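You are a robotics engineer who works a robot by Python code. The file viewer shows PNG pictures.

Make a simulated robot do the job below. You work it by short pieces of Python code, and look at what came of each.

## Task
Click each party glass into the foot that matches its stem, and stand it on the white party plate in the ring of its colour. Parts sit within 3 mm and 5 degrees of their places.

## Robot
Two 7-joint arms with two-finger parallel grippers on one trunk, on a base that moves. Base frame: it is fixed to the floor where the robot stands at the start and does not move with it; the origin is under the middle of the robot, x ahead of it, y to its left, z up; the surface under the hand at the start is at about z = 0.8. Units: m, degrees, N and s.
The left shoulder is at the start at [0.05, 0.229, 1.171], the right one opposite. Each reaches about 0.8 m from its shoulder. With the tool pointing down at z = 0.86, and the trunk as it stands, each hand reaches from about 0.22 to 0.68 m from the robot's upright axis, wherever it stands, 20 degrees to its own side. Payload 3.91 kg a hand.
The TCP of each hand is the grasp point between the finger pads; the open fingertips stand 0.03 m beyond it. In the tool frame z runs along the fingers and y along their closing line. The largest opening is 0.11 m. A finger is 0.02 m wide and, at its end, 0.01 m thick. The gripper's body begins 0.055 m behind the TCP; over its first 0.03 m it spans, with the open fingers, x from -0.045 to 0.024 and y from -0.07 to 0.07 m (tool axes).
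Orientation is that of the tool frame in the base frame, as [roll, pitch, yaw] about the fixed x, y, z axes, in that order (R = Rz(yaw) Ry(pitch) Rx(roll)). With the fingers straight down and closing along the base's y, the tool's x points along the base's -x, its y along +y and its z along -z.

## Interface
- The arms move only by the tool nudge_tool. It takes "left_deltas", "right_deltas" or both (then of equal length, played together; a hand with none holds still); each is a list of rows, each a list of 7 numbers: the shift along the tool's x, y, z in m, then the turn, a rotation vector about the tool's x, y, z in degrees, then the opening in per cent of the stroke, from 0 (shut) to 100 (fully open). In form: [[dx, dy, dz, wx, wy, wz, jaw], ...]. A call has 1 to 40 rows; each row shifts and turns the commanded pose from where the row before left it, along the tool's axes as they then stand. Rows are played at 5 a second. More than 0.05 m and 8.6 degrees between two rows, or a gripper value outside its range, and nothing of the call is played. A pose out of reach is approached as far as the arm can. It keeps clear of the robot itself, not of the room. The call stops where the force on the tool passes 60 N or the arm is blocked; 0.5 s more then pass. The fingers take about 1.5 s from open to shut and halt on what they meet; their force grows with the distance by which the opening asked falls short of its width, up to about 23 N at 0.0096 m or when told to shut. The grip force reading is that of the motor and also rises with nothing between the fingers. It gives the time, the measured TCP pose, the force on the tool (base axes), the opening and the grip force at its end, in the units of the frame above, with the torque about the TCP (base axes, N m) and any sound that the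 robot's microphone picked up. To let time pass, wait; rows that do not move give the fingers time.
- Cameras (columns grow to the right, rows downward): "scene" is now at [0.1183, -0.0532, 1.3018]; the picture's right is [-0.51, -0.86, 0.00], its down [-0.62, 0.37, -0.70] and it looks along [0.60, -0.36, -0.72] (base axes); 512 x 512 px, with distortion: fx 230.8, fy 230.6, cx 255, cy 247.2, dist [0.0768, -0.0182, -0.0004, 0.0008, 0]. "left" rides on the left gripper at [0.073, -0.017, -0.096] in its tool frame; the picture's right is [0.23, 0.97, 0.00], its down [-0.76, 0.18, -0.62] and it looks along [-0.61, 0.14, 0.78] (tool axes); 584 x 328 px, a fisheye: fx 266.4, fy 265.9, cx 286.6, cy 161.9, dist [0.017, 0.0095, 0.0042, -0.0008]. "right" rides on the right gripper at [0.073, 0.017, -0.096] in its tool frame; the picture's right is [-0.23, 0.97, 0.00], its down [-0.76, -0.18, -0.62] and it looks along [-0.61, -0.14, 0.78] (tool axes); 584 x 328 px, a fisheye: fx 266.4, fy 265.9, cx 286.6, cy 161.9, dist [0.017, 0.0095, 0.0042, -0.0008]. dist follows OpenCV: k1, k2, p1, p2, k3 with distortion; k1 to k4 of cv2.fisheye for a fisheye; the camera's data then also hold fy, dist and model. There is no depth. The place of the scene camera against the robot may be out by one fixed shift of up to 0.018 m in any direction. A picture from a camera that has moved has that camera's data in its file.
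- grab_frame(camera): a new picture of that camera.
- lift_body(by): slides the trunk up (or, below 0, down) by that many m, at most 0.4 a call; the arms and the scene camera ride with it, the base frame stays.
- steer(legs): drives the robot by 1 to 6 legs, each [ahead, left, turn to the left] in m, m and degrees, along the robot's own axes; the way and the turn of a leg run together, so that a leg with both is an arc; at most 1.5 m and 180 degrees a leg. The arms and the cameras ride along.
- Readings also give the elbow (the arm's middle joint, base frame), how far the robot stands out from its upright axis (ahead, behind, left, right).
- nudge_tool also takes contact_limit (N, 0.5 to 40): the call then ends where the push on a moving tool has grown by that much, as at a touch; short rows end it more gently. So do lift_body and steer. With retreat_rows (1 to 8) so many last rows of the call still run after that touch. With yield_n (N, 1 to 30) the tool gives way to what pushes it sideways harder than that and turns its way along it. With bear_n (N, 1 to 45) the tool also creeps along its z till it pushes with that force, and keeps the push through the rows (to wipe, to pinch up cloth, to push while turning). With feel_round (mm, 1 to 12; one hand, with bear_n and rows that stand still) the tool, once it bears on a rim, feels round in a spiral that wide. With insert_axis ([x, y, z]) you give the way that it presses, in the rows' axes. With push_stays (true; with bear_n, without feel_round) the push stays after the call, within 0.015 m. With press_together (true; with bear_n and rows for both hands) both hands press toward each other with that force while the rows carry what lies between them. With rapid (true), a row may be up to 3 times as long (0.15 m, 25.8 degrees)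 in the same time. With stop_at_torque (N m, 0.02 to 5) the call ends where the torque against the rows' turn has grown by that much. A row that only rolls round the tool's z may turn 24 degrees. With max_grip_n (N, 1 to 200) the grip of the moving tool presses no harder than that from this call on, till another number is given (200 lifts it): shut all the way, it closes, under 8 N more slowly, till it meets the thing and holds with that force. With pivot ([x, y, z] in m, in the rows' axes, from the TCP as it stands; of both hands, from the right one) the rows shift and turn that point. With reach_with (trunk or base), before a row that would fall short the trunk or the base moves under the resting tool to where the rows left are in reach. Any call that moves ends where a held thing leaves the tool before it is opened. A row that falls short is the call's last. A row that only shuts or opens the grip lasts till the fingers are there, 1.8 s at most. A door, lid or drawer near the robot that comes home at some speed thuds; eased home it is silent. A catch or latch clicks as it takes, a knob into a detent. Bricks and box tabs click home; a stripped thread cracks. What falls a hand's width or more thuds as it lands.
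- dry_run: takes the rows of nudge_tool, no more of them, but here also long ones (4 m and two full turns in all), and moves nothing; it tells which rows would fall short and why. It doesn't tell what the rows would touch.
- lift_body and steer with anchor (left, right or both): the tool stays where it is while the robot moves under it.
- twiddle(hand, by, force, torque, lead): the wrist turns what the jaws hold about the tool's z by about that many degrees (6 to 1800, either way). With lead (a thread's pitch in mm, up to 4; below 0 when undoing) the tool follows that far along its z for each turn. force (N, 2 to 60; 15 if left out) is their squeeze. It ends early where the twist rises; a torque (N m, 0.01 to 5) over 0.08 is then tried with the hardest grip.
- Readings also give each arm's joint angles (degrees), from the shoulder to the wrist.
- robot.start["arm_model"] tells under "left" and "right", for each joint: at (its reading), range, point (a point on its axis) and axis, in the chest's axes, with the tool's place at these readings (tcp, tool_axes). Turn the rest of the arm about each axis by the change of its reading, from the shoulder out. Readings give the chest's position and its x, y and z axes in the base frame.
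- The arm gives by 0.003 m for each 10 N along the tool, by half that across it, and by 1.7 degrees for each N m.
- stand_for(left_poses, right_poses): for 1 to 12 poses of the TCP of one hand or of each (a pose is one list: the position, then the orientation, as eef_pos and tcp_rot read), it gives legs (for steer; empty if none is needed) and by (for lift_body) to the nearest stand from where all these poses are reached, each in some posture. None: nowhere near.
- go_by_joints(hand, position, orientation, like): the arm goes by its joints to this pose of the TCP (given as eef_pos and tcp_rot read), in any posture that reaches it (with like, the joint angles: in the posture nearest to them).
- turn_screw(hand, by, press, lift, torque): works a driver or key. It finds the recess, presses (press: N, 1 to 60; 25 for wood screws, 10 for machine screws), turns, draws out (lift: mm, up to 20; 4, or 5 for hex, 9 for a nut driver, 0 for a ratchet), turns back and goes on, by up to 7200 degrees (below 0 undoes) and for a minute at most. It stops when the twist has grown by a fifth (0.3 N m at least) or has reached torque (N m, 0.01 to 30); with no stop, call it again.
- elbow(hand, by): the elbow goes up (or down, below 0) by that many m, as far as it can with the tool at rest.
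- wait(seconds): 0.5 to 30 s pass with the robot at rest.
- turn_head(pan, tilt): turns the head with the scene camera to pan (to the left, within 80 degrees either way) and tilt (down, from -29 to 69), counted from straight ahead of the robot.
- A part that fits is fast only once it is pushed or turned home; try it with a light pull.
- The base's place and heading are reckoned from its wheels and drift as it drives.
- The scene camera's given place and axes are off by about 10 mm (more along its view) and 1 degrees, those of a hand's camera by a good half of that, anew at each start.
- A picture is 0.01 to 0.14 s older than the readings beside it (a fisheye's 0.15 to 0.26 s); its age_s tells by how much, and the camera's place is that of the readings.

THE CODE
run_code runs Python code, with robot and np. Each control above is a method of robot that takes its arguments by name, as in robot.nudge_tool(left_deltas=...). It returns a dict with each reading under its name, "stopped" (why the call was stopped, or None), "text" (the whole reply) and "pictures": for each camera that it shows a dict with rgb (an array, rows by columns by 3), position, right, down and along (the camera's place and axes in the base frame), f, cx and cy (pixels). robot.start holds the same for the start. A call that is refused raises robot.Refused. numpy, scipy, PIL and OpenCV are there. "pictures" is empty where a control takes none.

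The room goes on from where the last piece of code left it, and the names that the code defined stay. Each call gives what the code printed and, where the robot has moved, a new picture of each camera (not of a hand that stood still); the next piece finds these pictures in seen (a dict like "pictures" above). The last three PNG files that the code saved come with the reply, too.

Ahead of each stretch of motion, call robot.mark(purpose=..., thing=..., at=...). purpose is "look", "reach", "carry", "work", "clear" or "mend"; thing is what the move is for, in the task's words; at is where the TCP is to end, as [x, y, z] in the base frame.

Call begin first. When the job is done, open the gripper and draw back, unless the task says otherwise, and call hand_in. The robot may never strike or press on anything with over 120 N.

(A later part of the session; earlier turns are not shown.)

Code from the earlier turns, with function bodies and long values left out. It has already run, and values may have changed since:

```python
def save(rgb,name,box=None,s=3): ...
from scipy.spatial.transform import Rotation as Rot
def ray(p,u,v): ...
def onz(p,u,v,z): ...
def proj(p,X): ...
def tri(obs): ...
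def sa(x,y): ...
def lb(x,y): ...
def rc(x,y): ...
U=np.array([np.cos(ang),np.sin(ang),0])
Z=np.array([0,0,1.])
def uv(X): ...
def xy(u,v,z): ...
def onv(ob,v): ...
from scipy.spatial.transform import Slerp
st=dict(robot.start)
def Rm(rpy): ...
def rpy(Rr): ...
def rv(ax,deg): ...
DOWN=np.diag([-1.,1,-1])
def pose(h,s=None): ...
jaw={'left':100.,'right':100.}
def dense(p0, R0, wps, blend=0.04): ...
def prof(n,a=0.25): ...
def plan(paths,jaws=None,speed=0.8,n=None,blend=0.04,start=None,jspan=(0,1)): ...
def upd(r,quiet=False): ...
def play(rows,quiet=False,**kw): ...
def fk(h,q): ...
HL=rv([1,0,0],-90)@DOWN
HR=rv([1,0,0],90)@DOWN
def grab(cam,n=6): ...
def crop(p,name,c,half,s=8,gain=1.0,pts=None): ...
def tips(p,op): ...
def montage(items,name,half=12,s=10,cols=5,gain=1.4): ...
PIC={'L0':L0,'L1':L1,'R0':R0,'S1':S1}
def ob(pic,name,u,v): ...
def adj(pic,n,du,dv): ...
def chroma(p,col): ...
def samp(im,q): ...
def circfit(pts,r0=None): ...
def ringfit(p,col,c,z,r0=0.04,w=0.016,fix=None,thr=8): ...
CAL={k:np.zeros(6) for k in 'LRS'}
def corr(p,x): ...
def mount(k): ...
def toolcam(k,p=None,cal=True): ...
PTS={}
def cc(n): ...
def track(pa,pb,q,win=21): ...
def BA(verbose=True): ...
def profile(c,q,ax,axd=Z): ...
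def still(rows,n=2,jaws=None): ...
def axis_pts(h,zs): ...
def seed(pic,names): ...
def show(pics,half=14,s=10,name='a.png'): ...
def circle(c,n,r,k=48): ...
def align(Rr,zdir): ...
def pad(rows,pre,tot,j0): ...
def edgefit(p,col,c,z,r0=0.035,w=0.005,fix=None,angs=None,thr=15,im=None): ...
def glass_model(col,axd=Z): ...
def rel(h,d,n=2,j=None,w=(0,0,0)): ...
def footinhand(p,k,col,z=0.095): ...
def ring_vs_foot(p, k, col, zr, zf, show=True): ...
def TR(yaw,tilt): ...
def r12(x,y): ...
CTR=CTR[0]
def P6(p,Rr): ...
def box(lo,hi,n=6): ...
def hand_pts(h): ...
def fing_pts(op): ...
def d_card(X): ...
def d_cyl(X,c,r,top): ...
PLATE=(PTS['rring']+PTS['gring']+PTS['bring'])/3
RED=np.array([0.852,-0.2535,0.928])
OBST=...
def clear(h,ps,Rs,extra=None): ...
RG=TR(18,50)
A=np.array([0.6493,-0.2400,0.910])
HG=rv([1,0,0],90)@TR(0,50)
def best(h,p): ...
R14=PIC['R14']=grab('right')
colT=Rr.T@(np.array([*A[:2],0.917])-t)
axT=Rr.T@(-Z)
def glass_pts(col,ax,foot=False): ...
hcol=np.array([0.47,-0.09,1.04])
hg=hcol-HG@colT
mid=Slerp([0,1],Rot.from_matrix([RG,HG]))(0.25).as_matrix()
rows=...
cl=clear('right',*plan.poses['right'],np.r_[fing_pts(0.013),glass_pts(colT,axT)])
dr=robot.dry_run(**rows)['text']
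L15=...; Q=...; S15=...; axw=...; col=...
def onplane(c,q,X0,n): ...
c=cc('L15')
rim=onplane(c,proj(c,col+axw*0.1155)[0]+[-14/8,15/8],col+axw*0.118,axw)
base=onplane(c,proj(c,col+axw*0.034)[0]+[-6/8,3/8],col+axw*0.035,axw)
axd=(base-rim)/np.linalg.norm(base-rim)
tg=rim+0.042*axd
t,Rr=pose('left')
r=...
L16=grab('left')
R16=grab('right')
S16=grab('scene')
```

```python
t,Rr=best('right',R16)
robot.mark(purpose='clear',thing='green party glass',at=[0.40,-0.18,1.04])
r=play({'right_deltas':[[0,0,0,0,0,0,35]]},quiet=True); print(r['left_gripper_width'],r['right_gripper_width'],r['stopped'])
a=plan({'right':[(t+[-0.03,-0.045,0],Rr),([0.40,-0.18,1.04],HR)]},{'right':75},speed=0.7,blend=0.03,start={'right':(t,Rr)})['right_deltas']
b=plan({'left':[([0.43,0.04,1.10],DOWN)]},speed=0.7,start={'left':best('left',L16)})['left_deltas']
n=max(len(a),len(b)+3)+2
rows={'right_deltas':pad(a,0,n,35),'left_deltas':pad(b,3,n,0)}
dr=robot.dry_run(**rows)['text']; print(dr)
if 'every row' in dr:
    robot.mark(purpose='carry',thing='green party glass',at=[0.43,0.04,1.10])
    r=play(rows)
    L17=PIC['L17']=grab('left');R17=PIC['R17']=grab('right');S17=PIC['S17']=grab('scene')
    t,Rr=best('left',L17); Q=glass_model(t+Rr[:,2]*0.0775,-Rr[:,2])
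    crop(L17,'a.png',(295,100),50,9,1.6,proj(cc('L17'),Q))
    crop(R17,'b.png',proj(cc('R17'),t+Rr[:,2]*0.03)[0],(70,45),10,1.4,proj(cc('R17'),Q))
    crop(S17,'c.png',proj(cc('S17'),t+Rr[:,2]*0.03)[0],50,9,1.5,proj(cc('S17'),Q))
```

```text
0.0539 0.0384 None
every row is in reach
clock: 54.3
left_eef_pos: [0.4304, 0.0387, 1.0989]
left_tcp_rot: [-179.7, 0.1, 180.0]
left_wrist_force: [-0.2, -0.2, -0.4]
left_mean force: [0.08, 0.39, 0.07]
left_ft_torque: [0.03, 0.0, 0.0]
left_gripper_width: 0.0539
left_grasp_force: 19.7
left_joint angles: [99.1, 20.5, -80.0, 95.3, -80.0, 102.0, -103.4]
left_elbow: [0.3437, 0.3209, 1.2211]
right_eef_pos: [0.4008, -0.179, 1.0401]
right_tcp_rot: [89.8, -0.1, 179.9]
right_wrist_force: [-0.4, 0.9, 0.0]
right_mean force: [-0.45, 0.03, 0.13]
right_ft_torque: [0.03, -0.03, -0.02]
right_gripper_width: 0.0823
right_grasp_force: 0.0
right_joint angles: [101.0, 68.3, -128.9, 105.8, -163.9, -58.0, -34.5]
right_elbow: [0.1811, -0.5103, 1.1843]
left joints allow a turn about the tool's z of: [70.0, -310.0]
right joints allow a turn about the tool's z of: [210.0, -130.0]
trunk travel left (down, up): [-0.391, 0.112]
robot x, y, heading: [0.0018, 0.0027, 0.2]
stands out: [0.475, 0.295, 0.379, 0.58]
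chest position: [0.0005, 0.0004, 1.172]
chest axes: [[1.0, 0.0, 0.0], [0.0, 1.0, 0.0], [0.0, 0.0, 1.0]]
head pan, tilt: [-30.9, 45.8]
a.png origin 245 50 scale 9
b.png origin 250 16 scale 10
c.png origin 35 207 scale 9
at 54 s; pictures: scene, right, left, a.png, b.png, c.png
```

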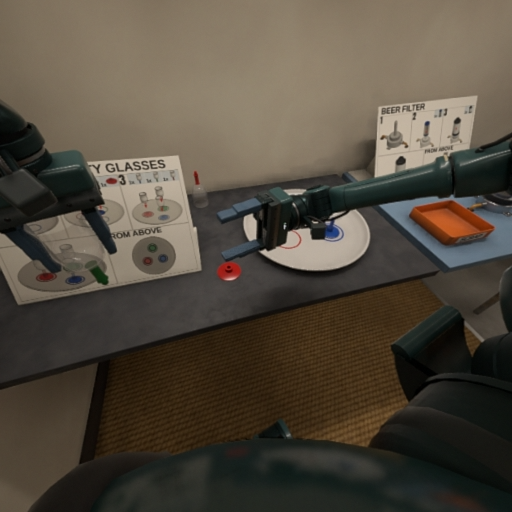

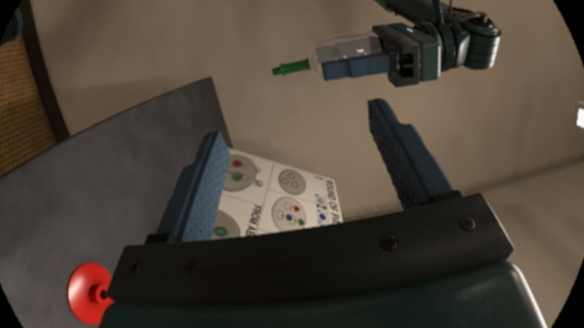

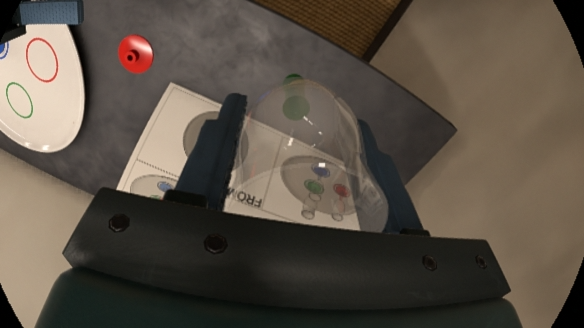

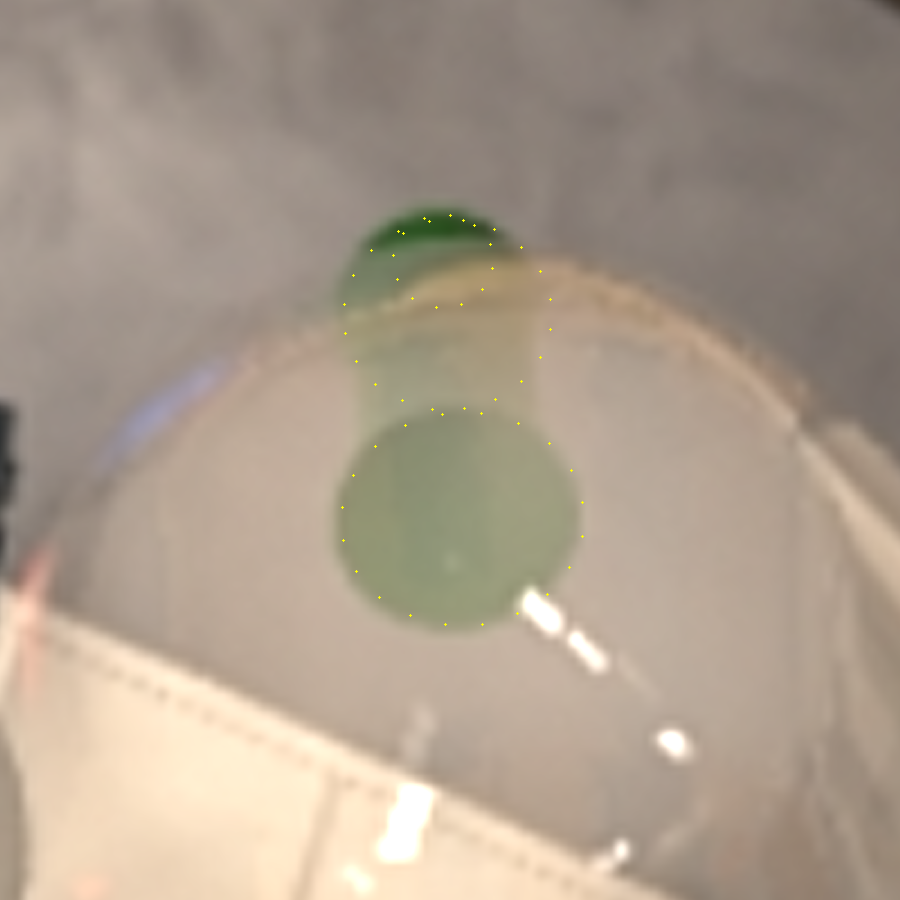

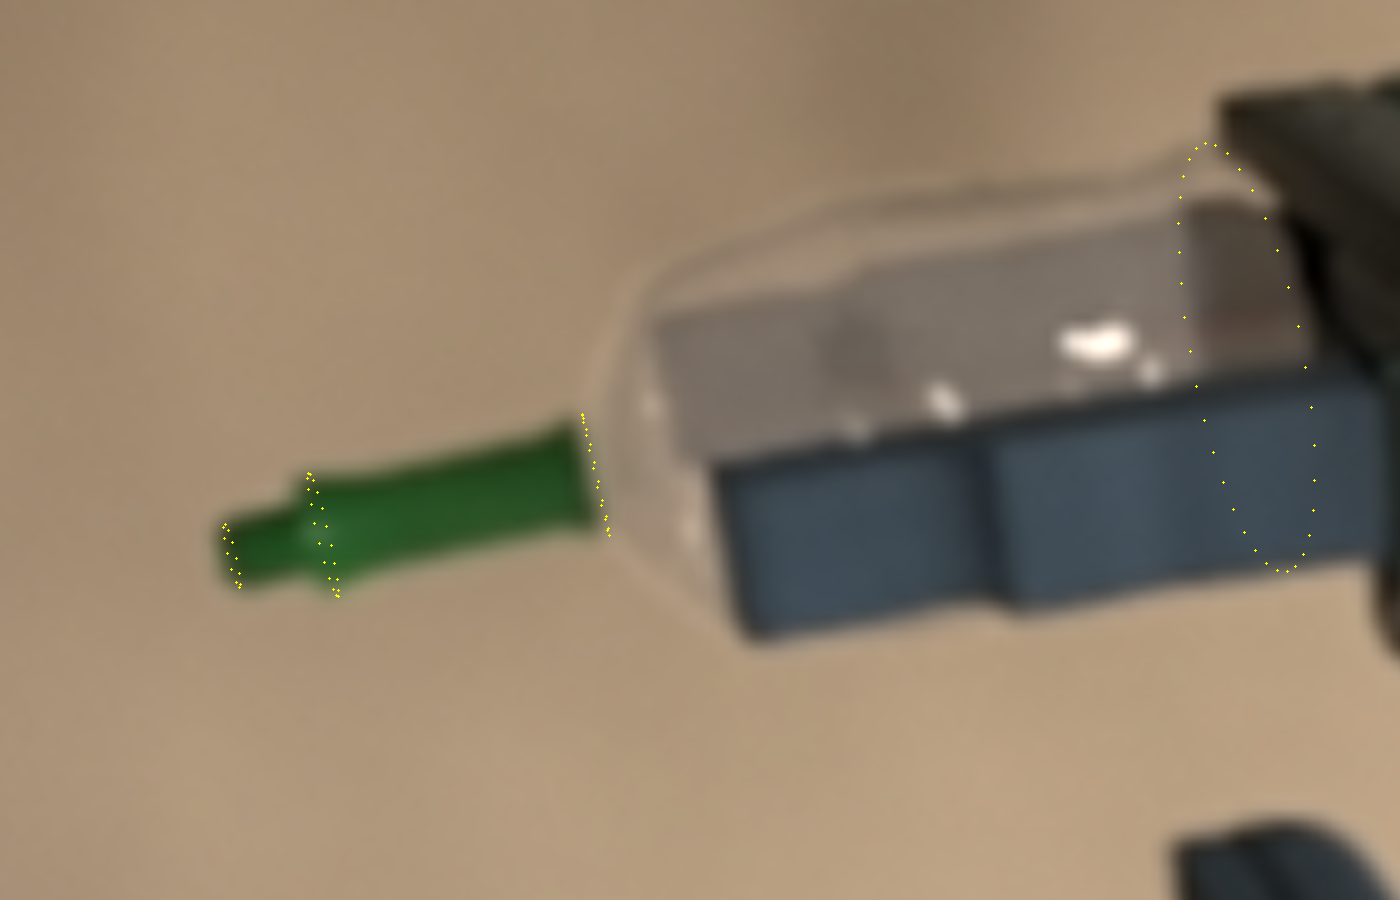

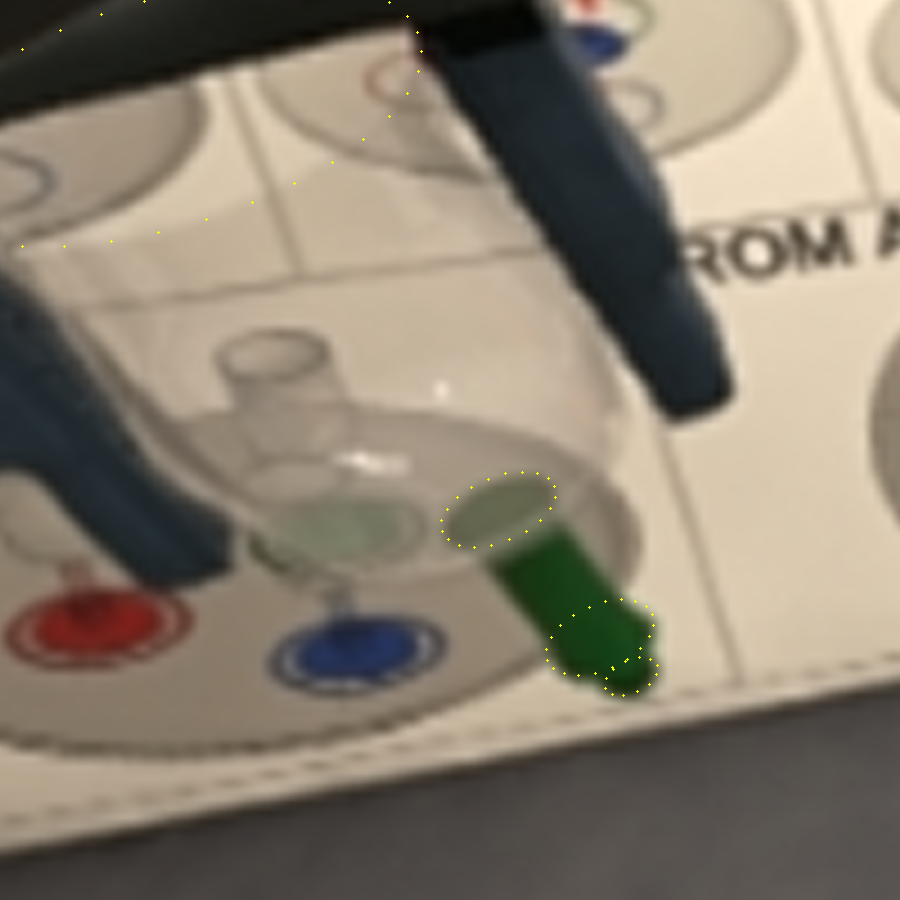

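```python
def dry(paths,pre=None):
    out={}
    for h,w in paths.items():
        p,Rr=pose(h); rows=[]
        for q,R2 in w:
            rows.append([*map(float,Rr.T@(np.array(q)-p)),*map(float,np.degrees(Rot.from_matrix(Rr.T@R2).as_rotvec())),float(jaw[h])]); p,Rr=np.array(q,float),R2
        out[h+'_deltas']=rows
    n=max(len(v) for v in out.values())
    for k in out: out[k]=pad(out[k],0,n,0)
    return robot.dry_run(**out)['text']
Lw=[([0.35,0.45,1.25],TR(30,0))]
f=[0.263,0.230,0.81]
print('direct',dry({'left':Lw,'right':[([0.40,-0.09,1.04],HR),([0.27,0.22,0.86],TR(30,0)),(f,TR(30,0))]}))
print('via',dry({'left':Lw,'right':[([0.40,-0.09,1.04],HR),([0.44,-0.04,1.02],HG),([0.36,0.1,0.92],TR(25,40)),(f,TR(30,0)),([0.417,0.073,0.8],TR(20,0))]}))
```

```text
direct right hand would fall short: row 2, 3 (row 2: the arm would meet the robot's body; short by 0.116 m and 29.0 degrees; no clear posture reaches the last pose from here; it does with the base 0.0 m ahead and 0.1 to the left; it does with the tool turned by [13.0, 8.0, 0.0] degrees about the base axes; with reach_with the robot looks for a place from which the rows are in reach)
via right hand would fall short: row 3, 4, 5 (row 3: the arm would meet the robot's body; short by 0.044 m and 23.0 degrees; another posture of the arm reaches the last pose; with reach_with the robot looks for a place from which the rows are in reach)
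at 54 s; pictures: scene
```

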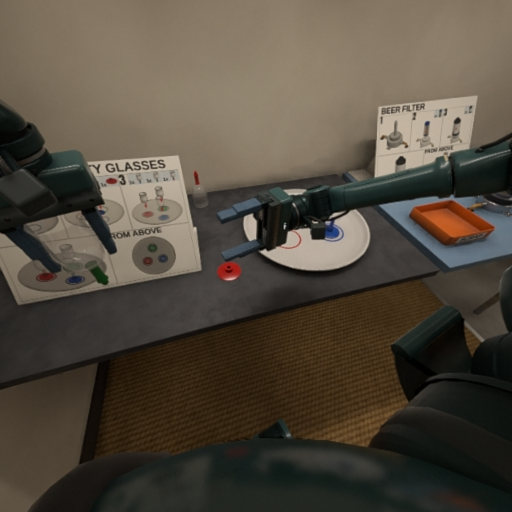

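```python
f=[0.42,0.09,0.81]
print('direct',dry({'left':Lw,'right':[([0.40,-0.09,1.04],HR),([0.42,0.09,0.86],TR(20,0)),(f,TR(20,0))]}))
print('via',dry({'left':Lw,'right':[([0.40,-0.09,1.04],HR),([0.46,-0.06,1.02],HG),([0.45,0.05,0.92],TR(20,40)),(f,TR(20,0)),([0.50,-0.1,0.8],TR(0,0))]}))
BP=xy(0.21,-0.17,0); BH=-38; DZ=0.10
def torob(X): return rv(Z,-BH)@(np.array(X)-BP)-[0,0,DZ]
GF=np.array([0.8675,-0.0502,0.8013])
Yg=TR(13-BH,0)
w=[(torob([*GF[:2],1.20]),Yg),(torob([*GF[:2],0.89]),Yg),(torob(xy(0.85,0.16,1.06)),Yg),(torob(xy(0.84,-0.12,1.06)),TR(-15-BH,0)),(torob([*PTS['gring'][:2],1.0]),TR(0,0)),(torob([*PTS['gring'][:2],0.895]),TR(0,0)),(torob([*PTS['gring'][:2],1.02]),TR(0,0)),(torob([*RED[:2],1.0]),TR(-10-BH,15)),(torob([*RED[:2],0.915]),TR(-10-BH,15))]
print(BP,[q[0] for q in w]); print(dry({'left':w}))
```

```text
direct right hand would fall short: row 2, 3 (row 2: joint 3, 5 at its end (1 is at the shoulder); short by 0.107 m and 39.0 degrees; another posture of the arm reaches the last pose; with reach_with the robot looks for a place from which the rows are in reach)
via right hand would fall short: row 3, 4, 5 (row 3: joint 3, 7 at its end (1 is at the shoulder); short by 0.063 m and 40.0 degrees; another posture of the arm reaches the last pose; with reach_with the robot looks for a place from which the rows are in reach)
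[ 0.1591 -0.2184  0.    ] [array([0.4547, 0.5687, 1.1   ]), array([0.4547, 0.5687, 0.79  ]), array([0.4596, 0.5543, 0.96  ]), array([0.5601, 0.2928, 0.96  ]), array([0.5624, 0.0482, 0.9   ]), array([0.5624, 0.0482, 0.795 ]), array([0.5624, 0.0482, 0.92  ]), array([0.5676, 0.3989, 0.9   ]), array([0.5676, 0.3989, 0.815 ])]
every row is in reach
at 54 s; pictures: scene
```

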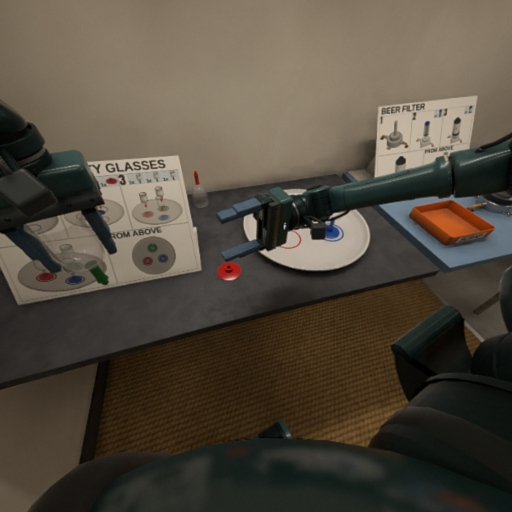

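```python
q0=np.array(st['right_joint angles']);q1=np.array([24,55,-27,104,-34,63,-169.])
for s in np.linspace(0,1,7):
    t,Rr,pts=fk('right',q0+(q1-q0)*s); print(t+st['chest position'],Rr[:,2],pts[3]+st['chest position'])
robot.mark(purpose='carry',thing='green party glass',at=[0.43,0.04,1.20])
r=upd(robot.lift_body(by=0.10),quiet=True); print(r['stopped'],r['chest position'],r['left_eef_pos'],r['right_eef_pos'])
```

```text
[ 0.4013 -0.1782  1.0397] [0.0018 1.     0.0025] [ 0.1796 -0.5109  1.1843]
[ 0.4887 -0.1643  1.062 ] [0.392  0.9145 0.1002] [ 0.1928 -0.5045  1.1599]
[ 0.5476 -0.1723  1.0502] [0.6569 0.7538 0.0189] [ 0.1994 -0.4982  1.1312]
[ 0.5632 -0.1762  1.0134] [ 0.7137  0.6738 -0.1914] [ 0.1982 -0.4922  1.0998]
[ 0.5351 -0.1641  0.9848] [ 0.559   0.7512 -0.3509] [ 0.1884 -0.4867  1.0676]
[ 0.4792 -0.1507  0.9953] [ 0.2823  0.9151 -0.288 ] [ 0.1696 -0.4817  1.0369]
[ 0.4155 -0.1667  1.0474] [0.0011 0.9999 0.0148] [ 0.1421 -0.4774  1.01  ]
None [0.0005, 0.0004, 1.268] [0.4303, 0.0381, 1.1977] [0.4009, -0.1796, 1.1383]
at 56 s; pictures: scene, right, left
```

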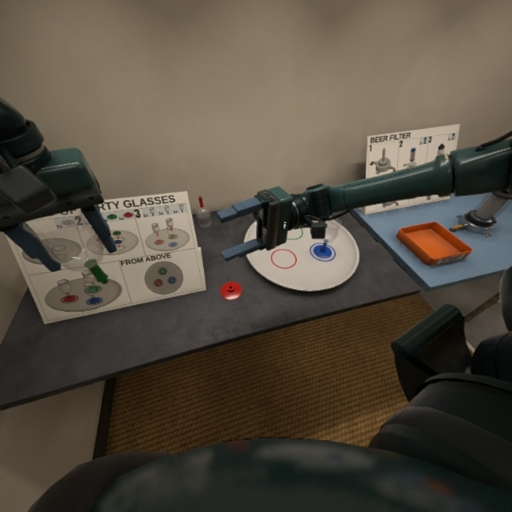

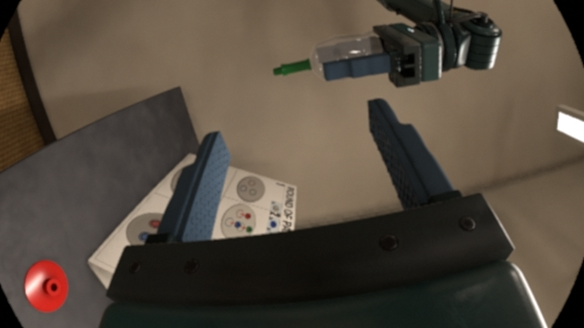

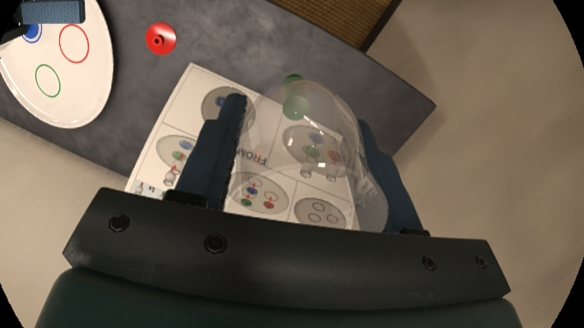

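```python
robot.mark(purpose='mend',thing='right wrist posture',at=[0.39,-0.18,1.14])
r=upd(robot.go_by_joints(hand='right',position=[0.39,-0.18,1.14],orientation=list(map(float,rpy(HR))),like=[24,55,-29,106,-35,62,-167]),quiet=True)
print(r['stopped'],r['right_eef_pos'],r['right_joint angles'],r['right_elbow'],r['robot x, y, heading'])
def leg(P,H):
    x,y,h=st['robot x, y, heading']; th=H-h; d=rv(Z,-h-th/2)@np.array([P[0]-x,P[1]-y,0]); k=np.sinc(np.radians(th/2)/np.pi)
    return [float(d[0]/k),float(d[1]/k),float(th)]
if not r['stopped']:
    lg=leg(BP,BH); print(lg)
    robot.mark(purpose='carry',thing='green party glass',at=list(map(float,BP+rv(Z,BH)@np.array([0.43,0.04,1.198]))))
    r=upd(robot.steer(legs=[lg]))
    r=upd(robot.turn_head(pan=20,tilt=50),quiet=True)
```

```text
None [0.3892, -0.1791, 1.1403] [-52.3, 140.7, 2.0, 108.3, -127.3, -76.8, -65.5] [0.2527, -0.4242, 1.3994] [0.0018, 0.0027, 0.2]
[0.22454440938005935, -0.16120072021283466, -38.2]
clock: 67.9
left_eef_pos: [0.5329, -0.3634, 1.2]
left_tcp_rot: [179.9, 0.0, 149.7]
left_wrist_force: [0.0, -0.2, 0.5]
left_ft_torque: [-0.04, -0.02, -0.04]
left_gripper_width: 0.0539
left_grasp_force: 18.7
left_joint angles: [99.9, 20.3, -81.0, 95.1, -79.4, 101.6, -103.4]
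left_elbow: [0.5996, -0.078, 1.3243]
right_eef_pos: [0.3881, -0.5323, 1.1404]
right_tcp_rot: [90.1, 0.0, 149.4]
right_wrist_force: [-0.1, 0.7, -0.2]
right_ft_torque: [0.0, -0.05, 0.0]
right_gripper_width: 0.0823
right_grasp_force: 0.1
right_joint angles: [-52.2, 140.6, 1.8, 108.4, -127.4, -76.8, -65.5]
right_elbow: [0.1457, -0.6723, 1.4007]
trunk travel left (down, up): [-0.492, 0.011]
robot x, y, heading: [0.1428, -0.1774, -30.5]
stands out: [0.475, 0.295, 0.378, 0.493]
chest position: [0.1434, -0.1792, 1.2695]
chest axes: [[0.8634, -0.5046, 0.0], [0.5046, 0.8634, 0.0], [0.0, 0.0, 1.0]]
head pan, tilt: [-30.9, 45.8]
stops so far: 1
stopped in leg 1: the robot was blocked (the scanner: something stands in the base's way); the commanded pose is now the measured one
at 70 s; pictures: scene, right, left
```

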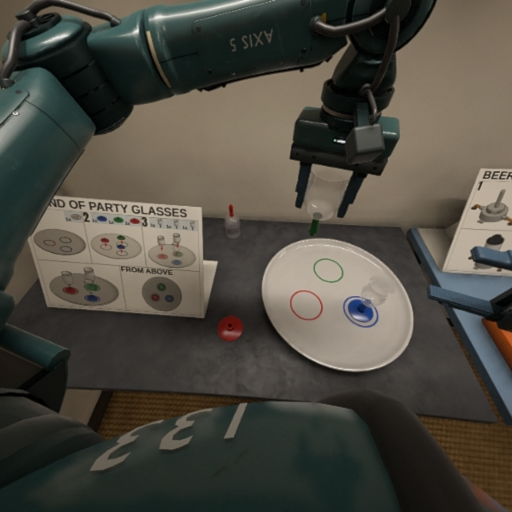

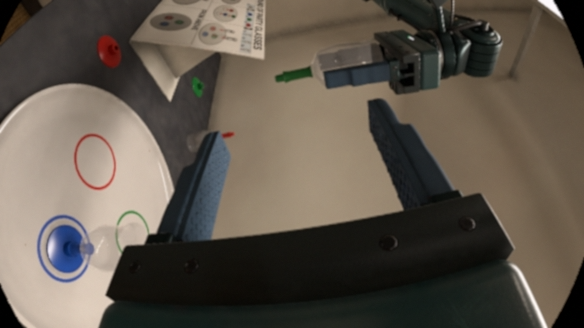

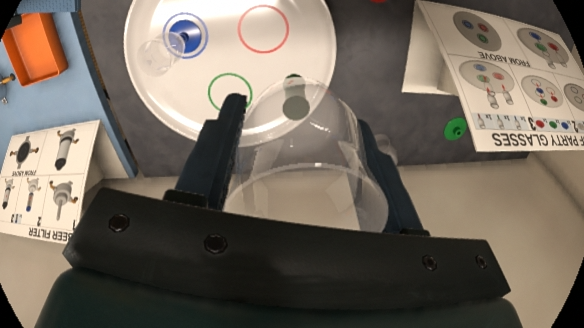

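```python
x,y,h0=st['robot x, y, heading']; B0=np.array([x,y,0]); print(uv(B0))
BP=B0-0.022*U; BH=-56
def eq(X,Rr): T=rv(Z,h0-BH); return B0+T@(np.array(X)-BP),T@Rr
Yg=TR(13,0)
w=[([*GF[:2],1.20],Yg),([*GF[:2],0.89],Yg),(xy(0.85,0.16,1.06),Yg),(xy(0.84,-0.12,1.06),TR(-15,0)),([*PTS['gring'][:2],1.0],TR(-40,0)),([*PTS['gring'][:2],0.895],TR(-40,0)),([*PTS['gring'][:2],1.02],TR(-40,0)),([*RED[:2],1.0],TR(-10,15)),([*RED[:2],0.915],TR(-10,15))]
print(dry({'left':[eq(*q) for q in w]}))
L18=grab('left');R18=grab('right');S18=grab('scene')
cL=corr(L18,CAL['L']);cR=corr(R18,CAL['R'])
for c in (cL,cR):
    print(ringfit(c,'r',PTS['rring'],0.8048,r0=0.043,w=0.012),PTS['rring']); print(edgefit(c,'g',GF,0.8013,r0=0.033,w=0.008,thr=10))
cS=corr(S18,CAL['S']); print([uv(onz(cS,*q,0.8)) for q in [(110,390),(200,397),(400,410),(490,420)]])
```

```text
[ 0.1837 -0.1346  0.    ]
every row is in reach
(array([ 0.5375, -0.4115,  0.8048]), np.float64(0.04336034371022705), np.float64(7.054865283152162e-05), 61) [ 0.5324 -0.418   0.8044]
(array([ 0.8659, -0.0364,  0.8013]), np.float64(0.033132443994884055), np.float64(0.00024828788165813867), 90)
(array([ 0.5396, -0.4125,  0.8048]), np.float64(0.04344903547080037), np.float64(5.443069016350041e-05), 90) [ 0.5324 -0.418   0.8044]
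(array([ 0.8676, -0.0408,  0.8013]), np.float64(0.03371643094813625), np.float64(0.0006430666629425388), 83)
[array([0.3865, 0.1876, 0.8   ]), array([ 0.3861, -0.0108,  0.8   ]), array([ 0.4034, -0.4383,  0.8   ]), array([ 0.4065, -0.6141,  0.8   ])]
at 70 s; pictures: scene
```

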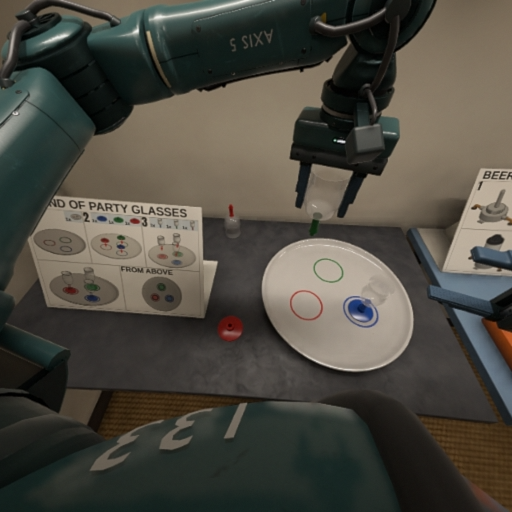

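```python
d=rv(Z,-h0)@(BP-B0)
robot.mark(purpose='carry',thing='green party glass',at=list(map(float,BP+rv(Z,BH)@np.array([0.43,0.04,1.198]))))
r=upd(robot.steer(legs=[[float(d[0]),float(d[1]),0],[0,0,float(BH-h0)]]))
r=upd(robot.turn_head(pan=42,tilt=50),quiet=True)
```

```text
clock: 74.3
left_eef_pos: [0.4636, -0.4378, 1.1994]
left_tcp_rot: [179.9, 0.0, 137.3]
left_wrist_force: [-0.4, -0.5, 0.0]
left_ft_torque: [0.01, 0.01, 0.05]
left_gripper_width: 0.0539
left_grasp_force: 19.4
left_joint angles: [99.9, 20.3, -81.0, 95.1, -79.4, 101.6, -103.4]
left_elbow: [0.5879, -0.1721, 1.3243]
right_eef_pos: [0.2854, -0.5712, 1.1412]
right_tcp_rot: [90.3, -0.1, 137.1]
right_wrist_force: [1.0, -0.5, 0.1]
right_ft_torque: [-0.02, -0.02, -0.01]
right_gripper_width: 0.0823
right_grasp_force: 0.0
right_joint angles: [-52.2, 140.6, 1.8, 108.4, -127.4, -76.8, -65.5]
right_elbow: [0.0182, -0.6574, 1.4044]
trunk travel left (down, up): [-0.492, 0.011]
robot x, y, heading: [0.127, -0.1746, -43.0]
stands out: [0.475, 0.295, 0.378, 0.493]
chest position: [0.1215, -0.1746, 1.2715]
chest axes: [[0.7344, -0.6787, 0.0], [0.6787, 0.7344, 0.0], [0.0, 0.0, 1.0]]
head pan, tilt: [19.9, 50.0]
stops so far: 2
stopped in leg 2: the robot was blocked (the scanner: something stands in the base's way); the commanded pose is now the measured one
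at 76 s; pictures: scene, right, left
```

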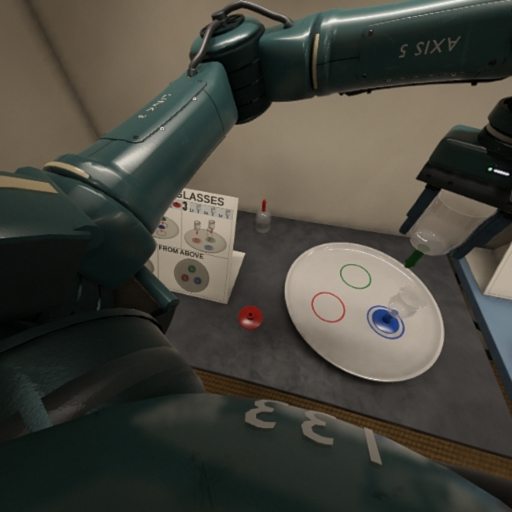

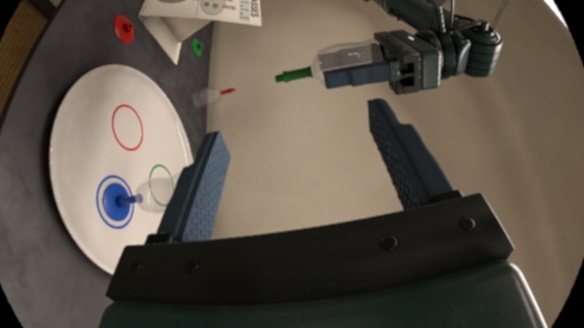

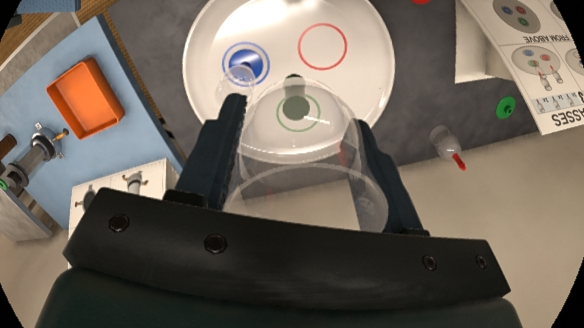

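```python
L19=grab('left');R19=grab('right');S19=grab('scene')
cL=corr(L19,CAL['L'])
OLD=dict(rring=PTS['rring'].copy(),gring=PTS['gring'].copy(),bring=np.array([0.4875,-0.5598,0.8048]),GF=GF.copy(),RED=np.array([0.851,-0.2535,0.928]),rhole=PTS['rhole'].copy(),CTR=CTR.copy(),PLATE=PLATE.copy())
new={'rring':ringfit(cL,'r',onz(cL,322,46,0.8048),0.8048,r0=0.043,w=0.012),'gring':ringfit(cL,'g',onz(cL,297.5,111,0.8048),0.8048,r0=0.043,w=0.008,thr=4),'GF':edgefit(cL,'g',onz(cL,505.5,107.5,0.8013),0.8013,r0=0.033,w=0.008,thr=10)}
print(new); new={k:v[0] for k,v in new.items()}
def register(new):
    a=np.array([OLD[k][:2] for k in new]);b=np.array([new[k][:2] for k in new]);a0,b0=a-a.mean(0),b-b.mean(0)
    th=np.degrees(np.arctan2((a0[:,0]*b0[:,1]-a0[:,1]*b0[:,0]).sum(),(a0*b0).sum())); T=rv(Z,th); t=np.r_[b.mean(0),0]-T@np.r_[a.mean(0),0]
    print('turn',th,'shift',t,'res',{k:(T@OLD[k]+t-new[k])[:2] for k in new}); return T,t
TW,tW=register(new)
def N(X): return np.array(X)@TW.T+tW
def O(X): return (np.array(X)-tW)@TW
W={k:N(v) for k,v in OLD.items()}
crop(L19,'a.png',(490,110),(90,70),7,1.3,proj(cL,[W['RED'],W['CTR'],W['GF']+[0,0,0.0176]]))
G2=W['GF']; Yg=TR(14,0)
w=[([*G2[:2],1.20],Yg),([*G2[:2],0.89],Yg),(N(xy(0.85,0.16,1.06)),Yg),(N(xy(0.84,-0.12,1.06)),TR(-15,0)),([*W['gring'][:2],1.0],TR(-40,0)),([*W['gring'][:2],0.897],TR(-40,0)),([*W['gring'][:2],1.02],TR(-40,0)),([*W['RED'][:2],1.0],TR(-10,15)),([*W['RED'][:2],0.915],TR(-10,15))]
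print(dry({'left':w}))
```

```text
{'rring': (array([ 0.539 , -0.4105,  0.8048]), np.float64(0.04337952332536533), np.float64(7.070980725368964e-05), 90), 'gring': (array([ 0.6411, -0.5166,  0.8048]), np.float64(0.04342672287305472), np.float64(8.890592895339014e-05), 62), 'GF': (array([ 0.8654, -0.0336,  0.8013]), np.float64(0.03327168888705888), np.float64(0.00031091224735727355), 90)}
turn 1.4118920555003154 shift [-0.0034 -0.0054  0.    ] res {'rring': array([0.0002, 0.0004]), 'gring': array([0.0002, 0.0002]), 'GF': array([-0.0004, -0.0006])}
a.png origin 400 40 scale 7
every row is in reach
at 76 s; pictures: scene, a.png
```

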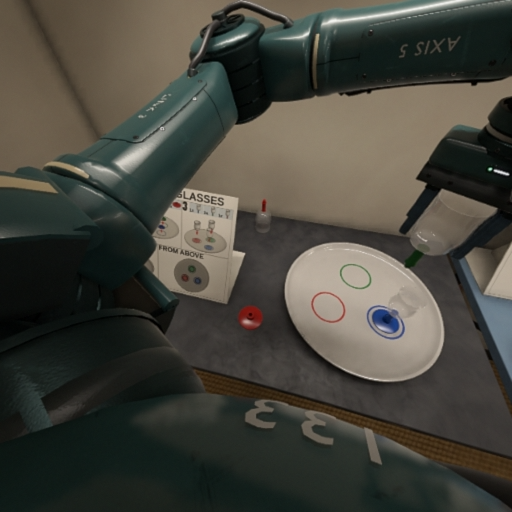

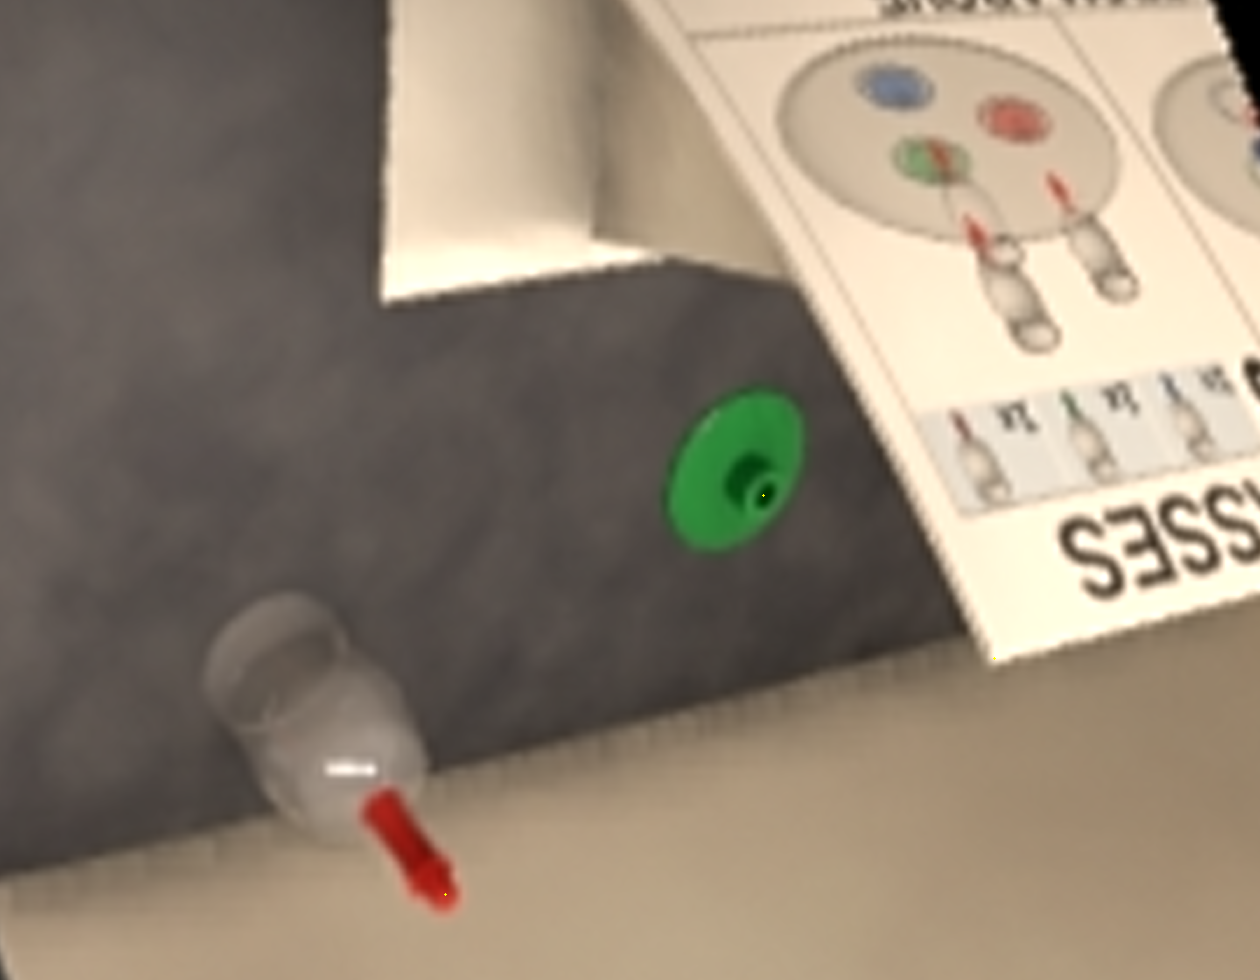

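```python
def clear(h,ps,Rs,extra=None):
    H=hand_pts(h) if extra is None else np.r_[hand_pts(h),extra]; X=O(np.concatenate([p+H@Rr.T for p,Rr in zip(ps,Rs)]))
    o={'card':d_card(X).min(),'wall':0.961-(X@U).max(),'table':X[:,2].min()-0.8}
    for k,v in OBST.items(): o[k]=d_cyl(X,*v).min()
    return {k:round(float(v),3) for k,v in o.items()}
def armclear(h='left'):
    t,Rr=pose(h); wr=t-0.19*Rr[:,2]; e=np.array(st[h+'_elbow']); s=np.linspace(0,1,60)[:,None]
    return 'forearm axis to card',round(float(d_card(O(wr+s*(e-wr))).min()),3),'elbow',uv(O(e)),'wrist',uv(O(wr)),'chest',st['chest position']
held=np.r_[fing_pts(0.054),glass_pts(np.array([0,0,0.079]),-Z)]
rows=plan({'left':[(N(xy(0.835,-0.06,1.11)),TR(-5,0)),([*G2[:2],1.04],Yg),([*G2[:2],0.98],Yg)]},speed=0.7,blend=0.05,start={'left':best('left',L19)})
cl=clear('left',*plan.poses['left'],held); dr=robot.dry_run(**rows)['text']; print(cl,dr)
if 'every row' in dr and min(cl.values())>0.025:
    robot.mark(purpose='carry',thing='green party glass',at=[float(G2[0]),float(G2[1]),0.912])
    r=play(still(rows,2)); print(armclear())
    L20=grab('left'); c=corr(L20,CAL['L']); print(edgefit(c,'g',G2,0.8013,r0=0.033,w=0.006,thr=10),best('left',L20)[0])
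```

```text
{'card': 0.035, 'wall': 0.033, 'table': 0.089, 'blue': 0.185, 'red': 0.072, 'plate': 0.214, 'rfoot': 0.289} every row is in reach
clock: 81.4
left_eef_pos: [0.8668, -0.0343, 0.9809]
left_tcp_rot: [180.0, 0.1, -165.9]
left_wrist_force: [0.3, 0.1, 0.3]
left_mean force: [0.29, -0.04, -0.19]
left_ft_torque: [0.03, -0.01, 0.02]
left_gripper_width: 0.0539
left_grasp_force: 19.4
left_joint angles: [73.7, 69.1, -86.3, 54.2, -88.0, 77.2, -138.5]
left_elbow: [0.5972, 0.0819, 1.2336]
right_eef_pos: [0.2854, -0.5712, 1.1412]
right_tcp_rot: [90.3, -0.1, 137.1]
right_wrist_force: [0.6, -0.2, 0.2]
right_mean force: [0.22, 0.08, -0.09]
right_ft_torque: [0.03, -0.01, 0.03]
right_gripper_width: 0.0823
right_grasp_force: 0.1
right_joint angles: [-52.1, 140.6, 1.8, 108.4, -127.4, -76.8, -65.4]
right_elbow: [0.0182, -0.6574, 1.4044]
left joints allow a turn about the tool's z of: [30.0, -310.0]
trunk travel left (down, up): [-0.492, 0.011]
robot x, y, heading: [0.127, -0.1746, -43.0]
stands out: [0.512, 0.295, 0.659, 0.493]
chest position: [0.1215, -0.1746, 1.2711]
chest axes: [[0.7344, -0.6787, 0.0], [0.6787, 0.7344, 0.0], [0.0, 0.0, 1.0]]
head pan, tilt: [42.0, 50.0]
stops so far: 2
('forearm axis to card', 0.132, 'elbow', array([0.5635, 0.2254, 1.2336]), 'wrist', array([0.8526, 0.1753, 1.1709]), 'chest', [0.1215, -0.1746, 1.2711])
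(array([ 0.867 , -0.0318,  0.8013]), np.float64(0.032735563564892864), np.float64(0.00011672196411379593), 88) [ 0.8667 -0.0341  0.9799]
at 81 s; pictures: scene, left
```

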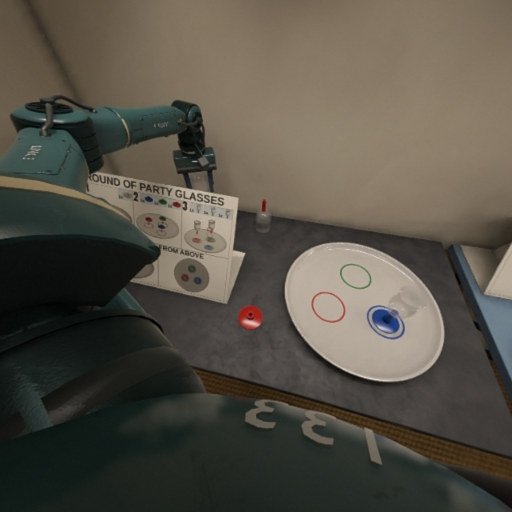

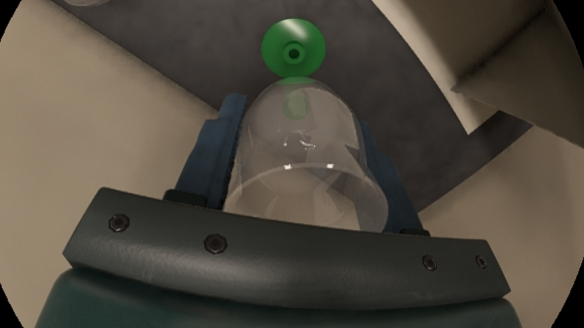

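```python
cT=toolcam('L',L20); t,Rr=best('left',L20)
fT=edgefit(cT,'g',[0,0.002],t[2]-0.8013,r0=0.033,w=0.006,thr=10); print(fT, onz(cT,294,54,t[2]-0.819))
pinL=np.array([0.0,-0.0006,0.09])
tg=np.array([0.8668,-0.0320,0.914])-Yg@[pinL[0],pinL[1],0]
r=play(still(plan({'left':[(tg,Yg)]},speed=0.3,start={'left':(t,Rr)}),2),quiet=True); print(r['stopped'],r['left_eef_pos'],r['left_tcp_rot'],r['left_mean force'],armclear())
L21=grab('left',10); t,Rr=best('left',L21); print(t)
fT=edgefit(cT,'g',[0,0],t[2]-0.8013,r0=0.033,w=0.004,thr=10,angs=np.arange(-125,126,3)); print(fT)
Q=np.r_[edgefit.pts,glass_model(np.array([0,-0.0006,0.079]),-Z),circle([*fT[0][:2],t[2]-0.819],Z,0.0048,12)]
crop(L21,'a.png',(294,80),55,9,2.2,proj(cT,Q))
```

```text
(array([-0.0008,  0.0018,  0.1786]), np.float64(0.03284826034613353), np.float64(0.00012044060905638115), 89) [-0.0014  0.0024  0.1609]
None [0.8657, -0.0315, 0.9151] [180.0, 0.1, -165.9] [-0.25, -0.16, -0.77] ('forearm axis to card', 0.086, 'elbow', array([0.5741, 0.2073, 1.2115]), 'wrist', array([0.8508, 0.1778, 1.1051]), 'chest', [0.1215, -0.1746, 1.2711])
[ 0.8658 -0.0312  0.9141]
Traceback (most recent call last):
  File "code49", line 8, in <module>
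    fT=edgefit(cT,'g',[0,0],t[2]-0.8013,r0=0.033,w=0.004,thr=10,angs=np.arange(-125,126,3)); print(fT)
  File "code23", line 16, in edgefit
    pts=np.array(pts); c,rad,e=circfit(pts,fix)
                               ~~~~~~~^^^^^^^^^
  File "code9", line 13, in circfit
    f=least_squares(lambda x:np.hypot(*(pts-x[:2]).T)-x[2],[*c,np.hypot(*(pts-c).T).mean()],loss='cauchy',f_scale=0.0003)
                                                           ^^^^^^^^^^^^^^^^^^^^^^^^^^^^^^^^
TypeError: Value after * must be an iterable, not numpy.float64
at 83 s; pictures: scene, left
```

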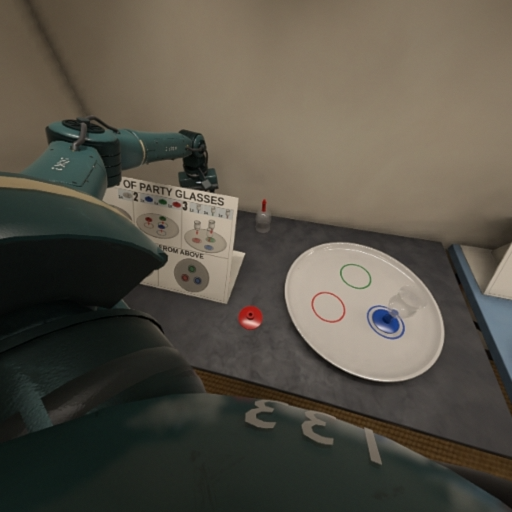

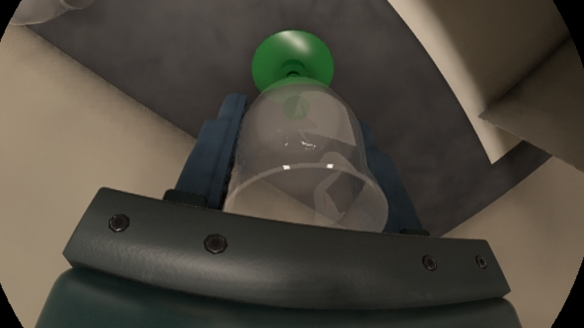

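```python
cT=toolcam('L',L21)
fT=edgefit(cT,'g',[0,0],t[2]-0.8013,r0=0.033,w=0.004,thr=10,angs=np.arange(-125,126,3)); print(fT)
Q=np.r_[edgefit.pts,glass_model(np.array([0,-0.0006,0.079]),-Z),circle([*fT[0][:2],t[2]-0.819],Z,0.0048,12)]
crop(L21,'a.png',(294,80),55,9,2.2,proj(cT,Q))
crop(L17,'b.png',(294,95),35,14,1.7,proj(cT,glass_model(np.array([0,-0.0006,0.079]),-Z)))
```

```text
(array([-0.0008, -0.0004,  0.1128]), np.float64(0.032845013240278324), np.float64(8.882078114336861e-05), 79)
a.png origin 239 25 scale 9
b.png origin 259 60 scale 14
at 83 s; pictures: a.png, b.png
```

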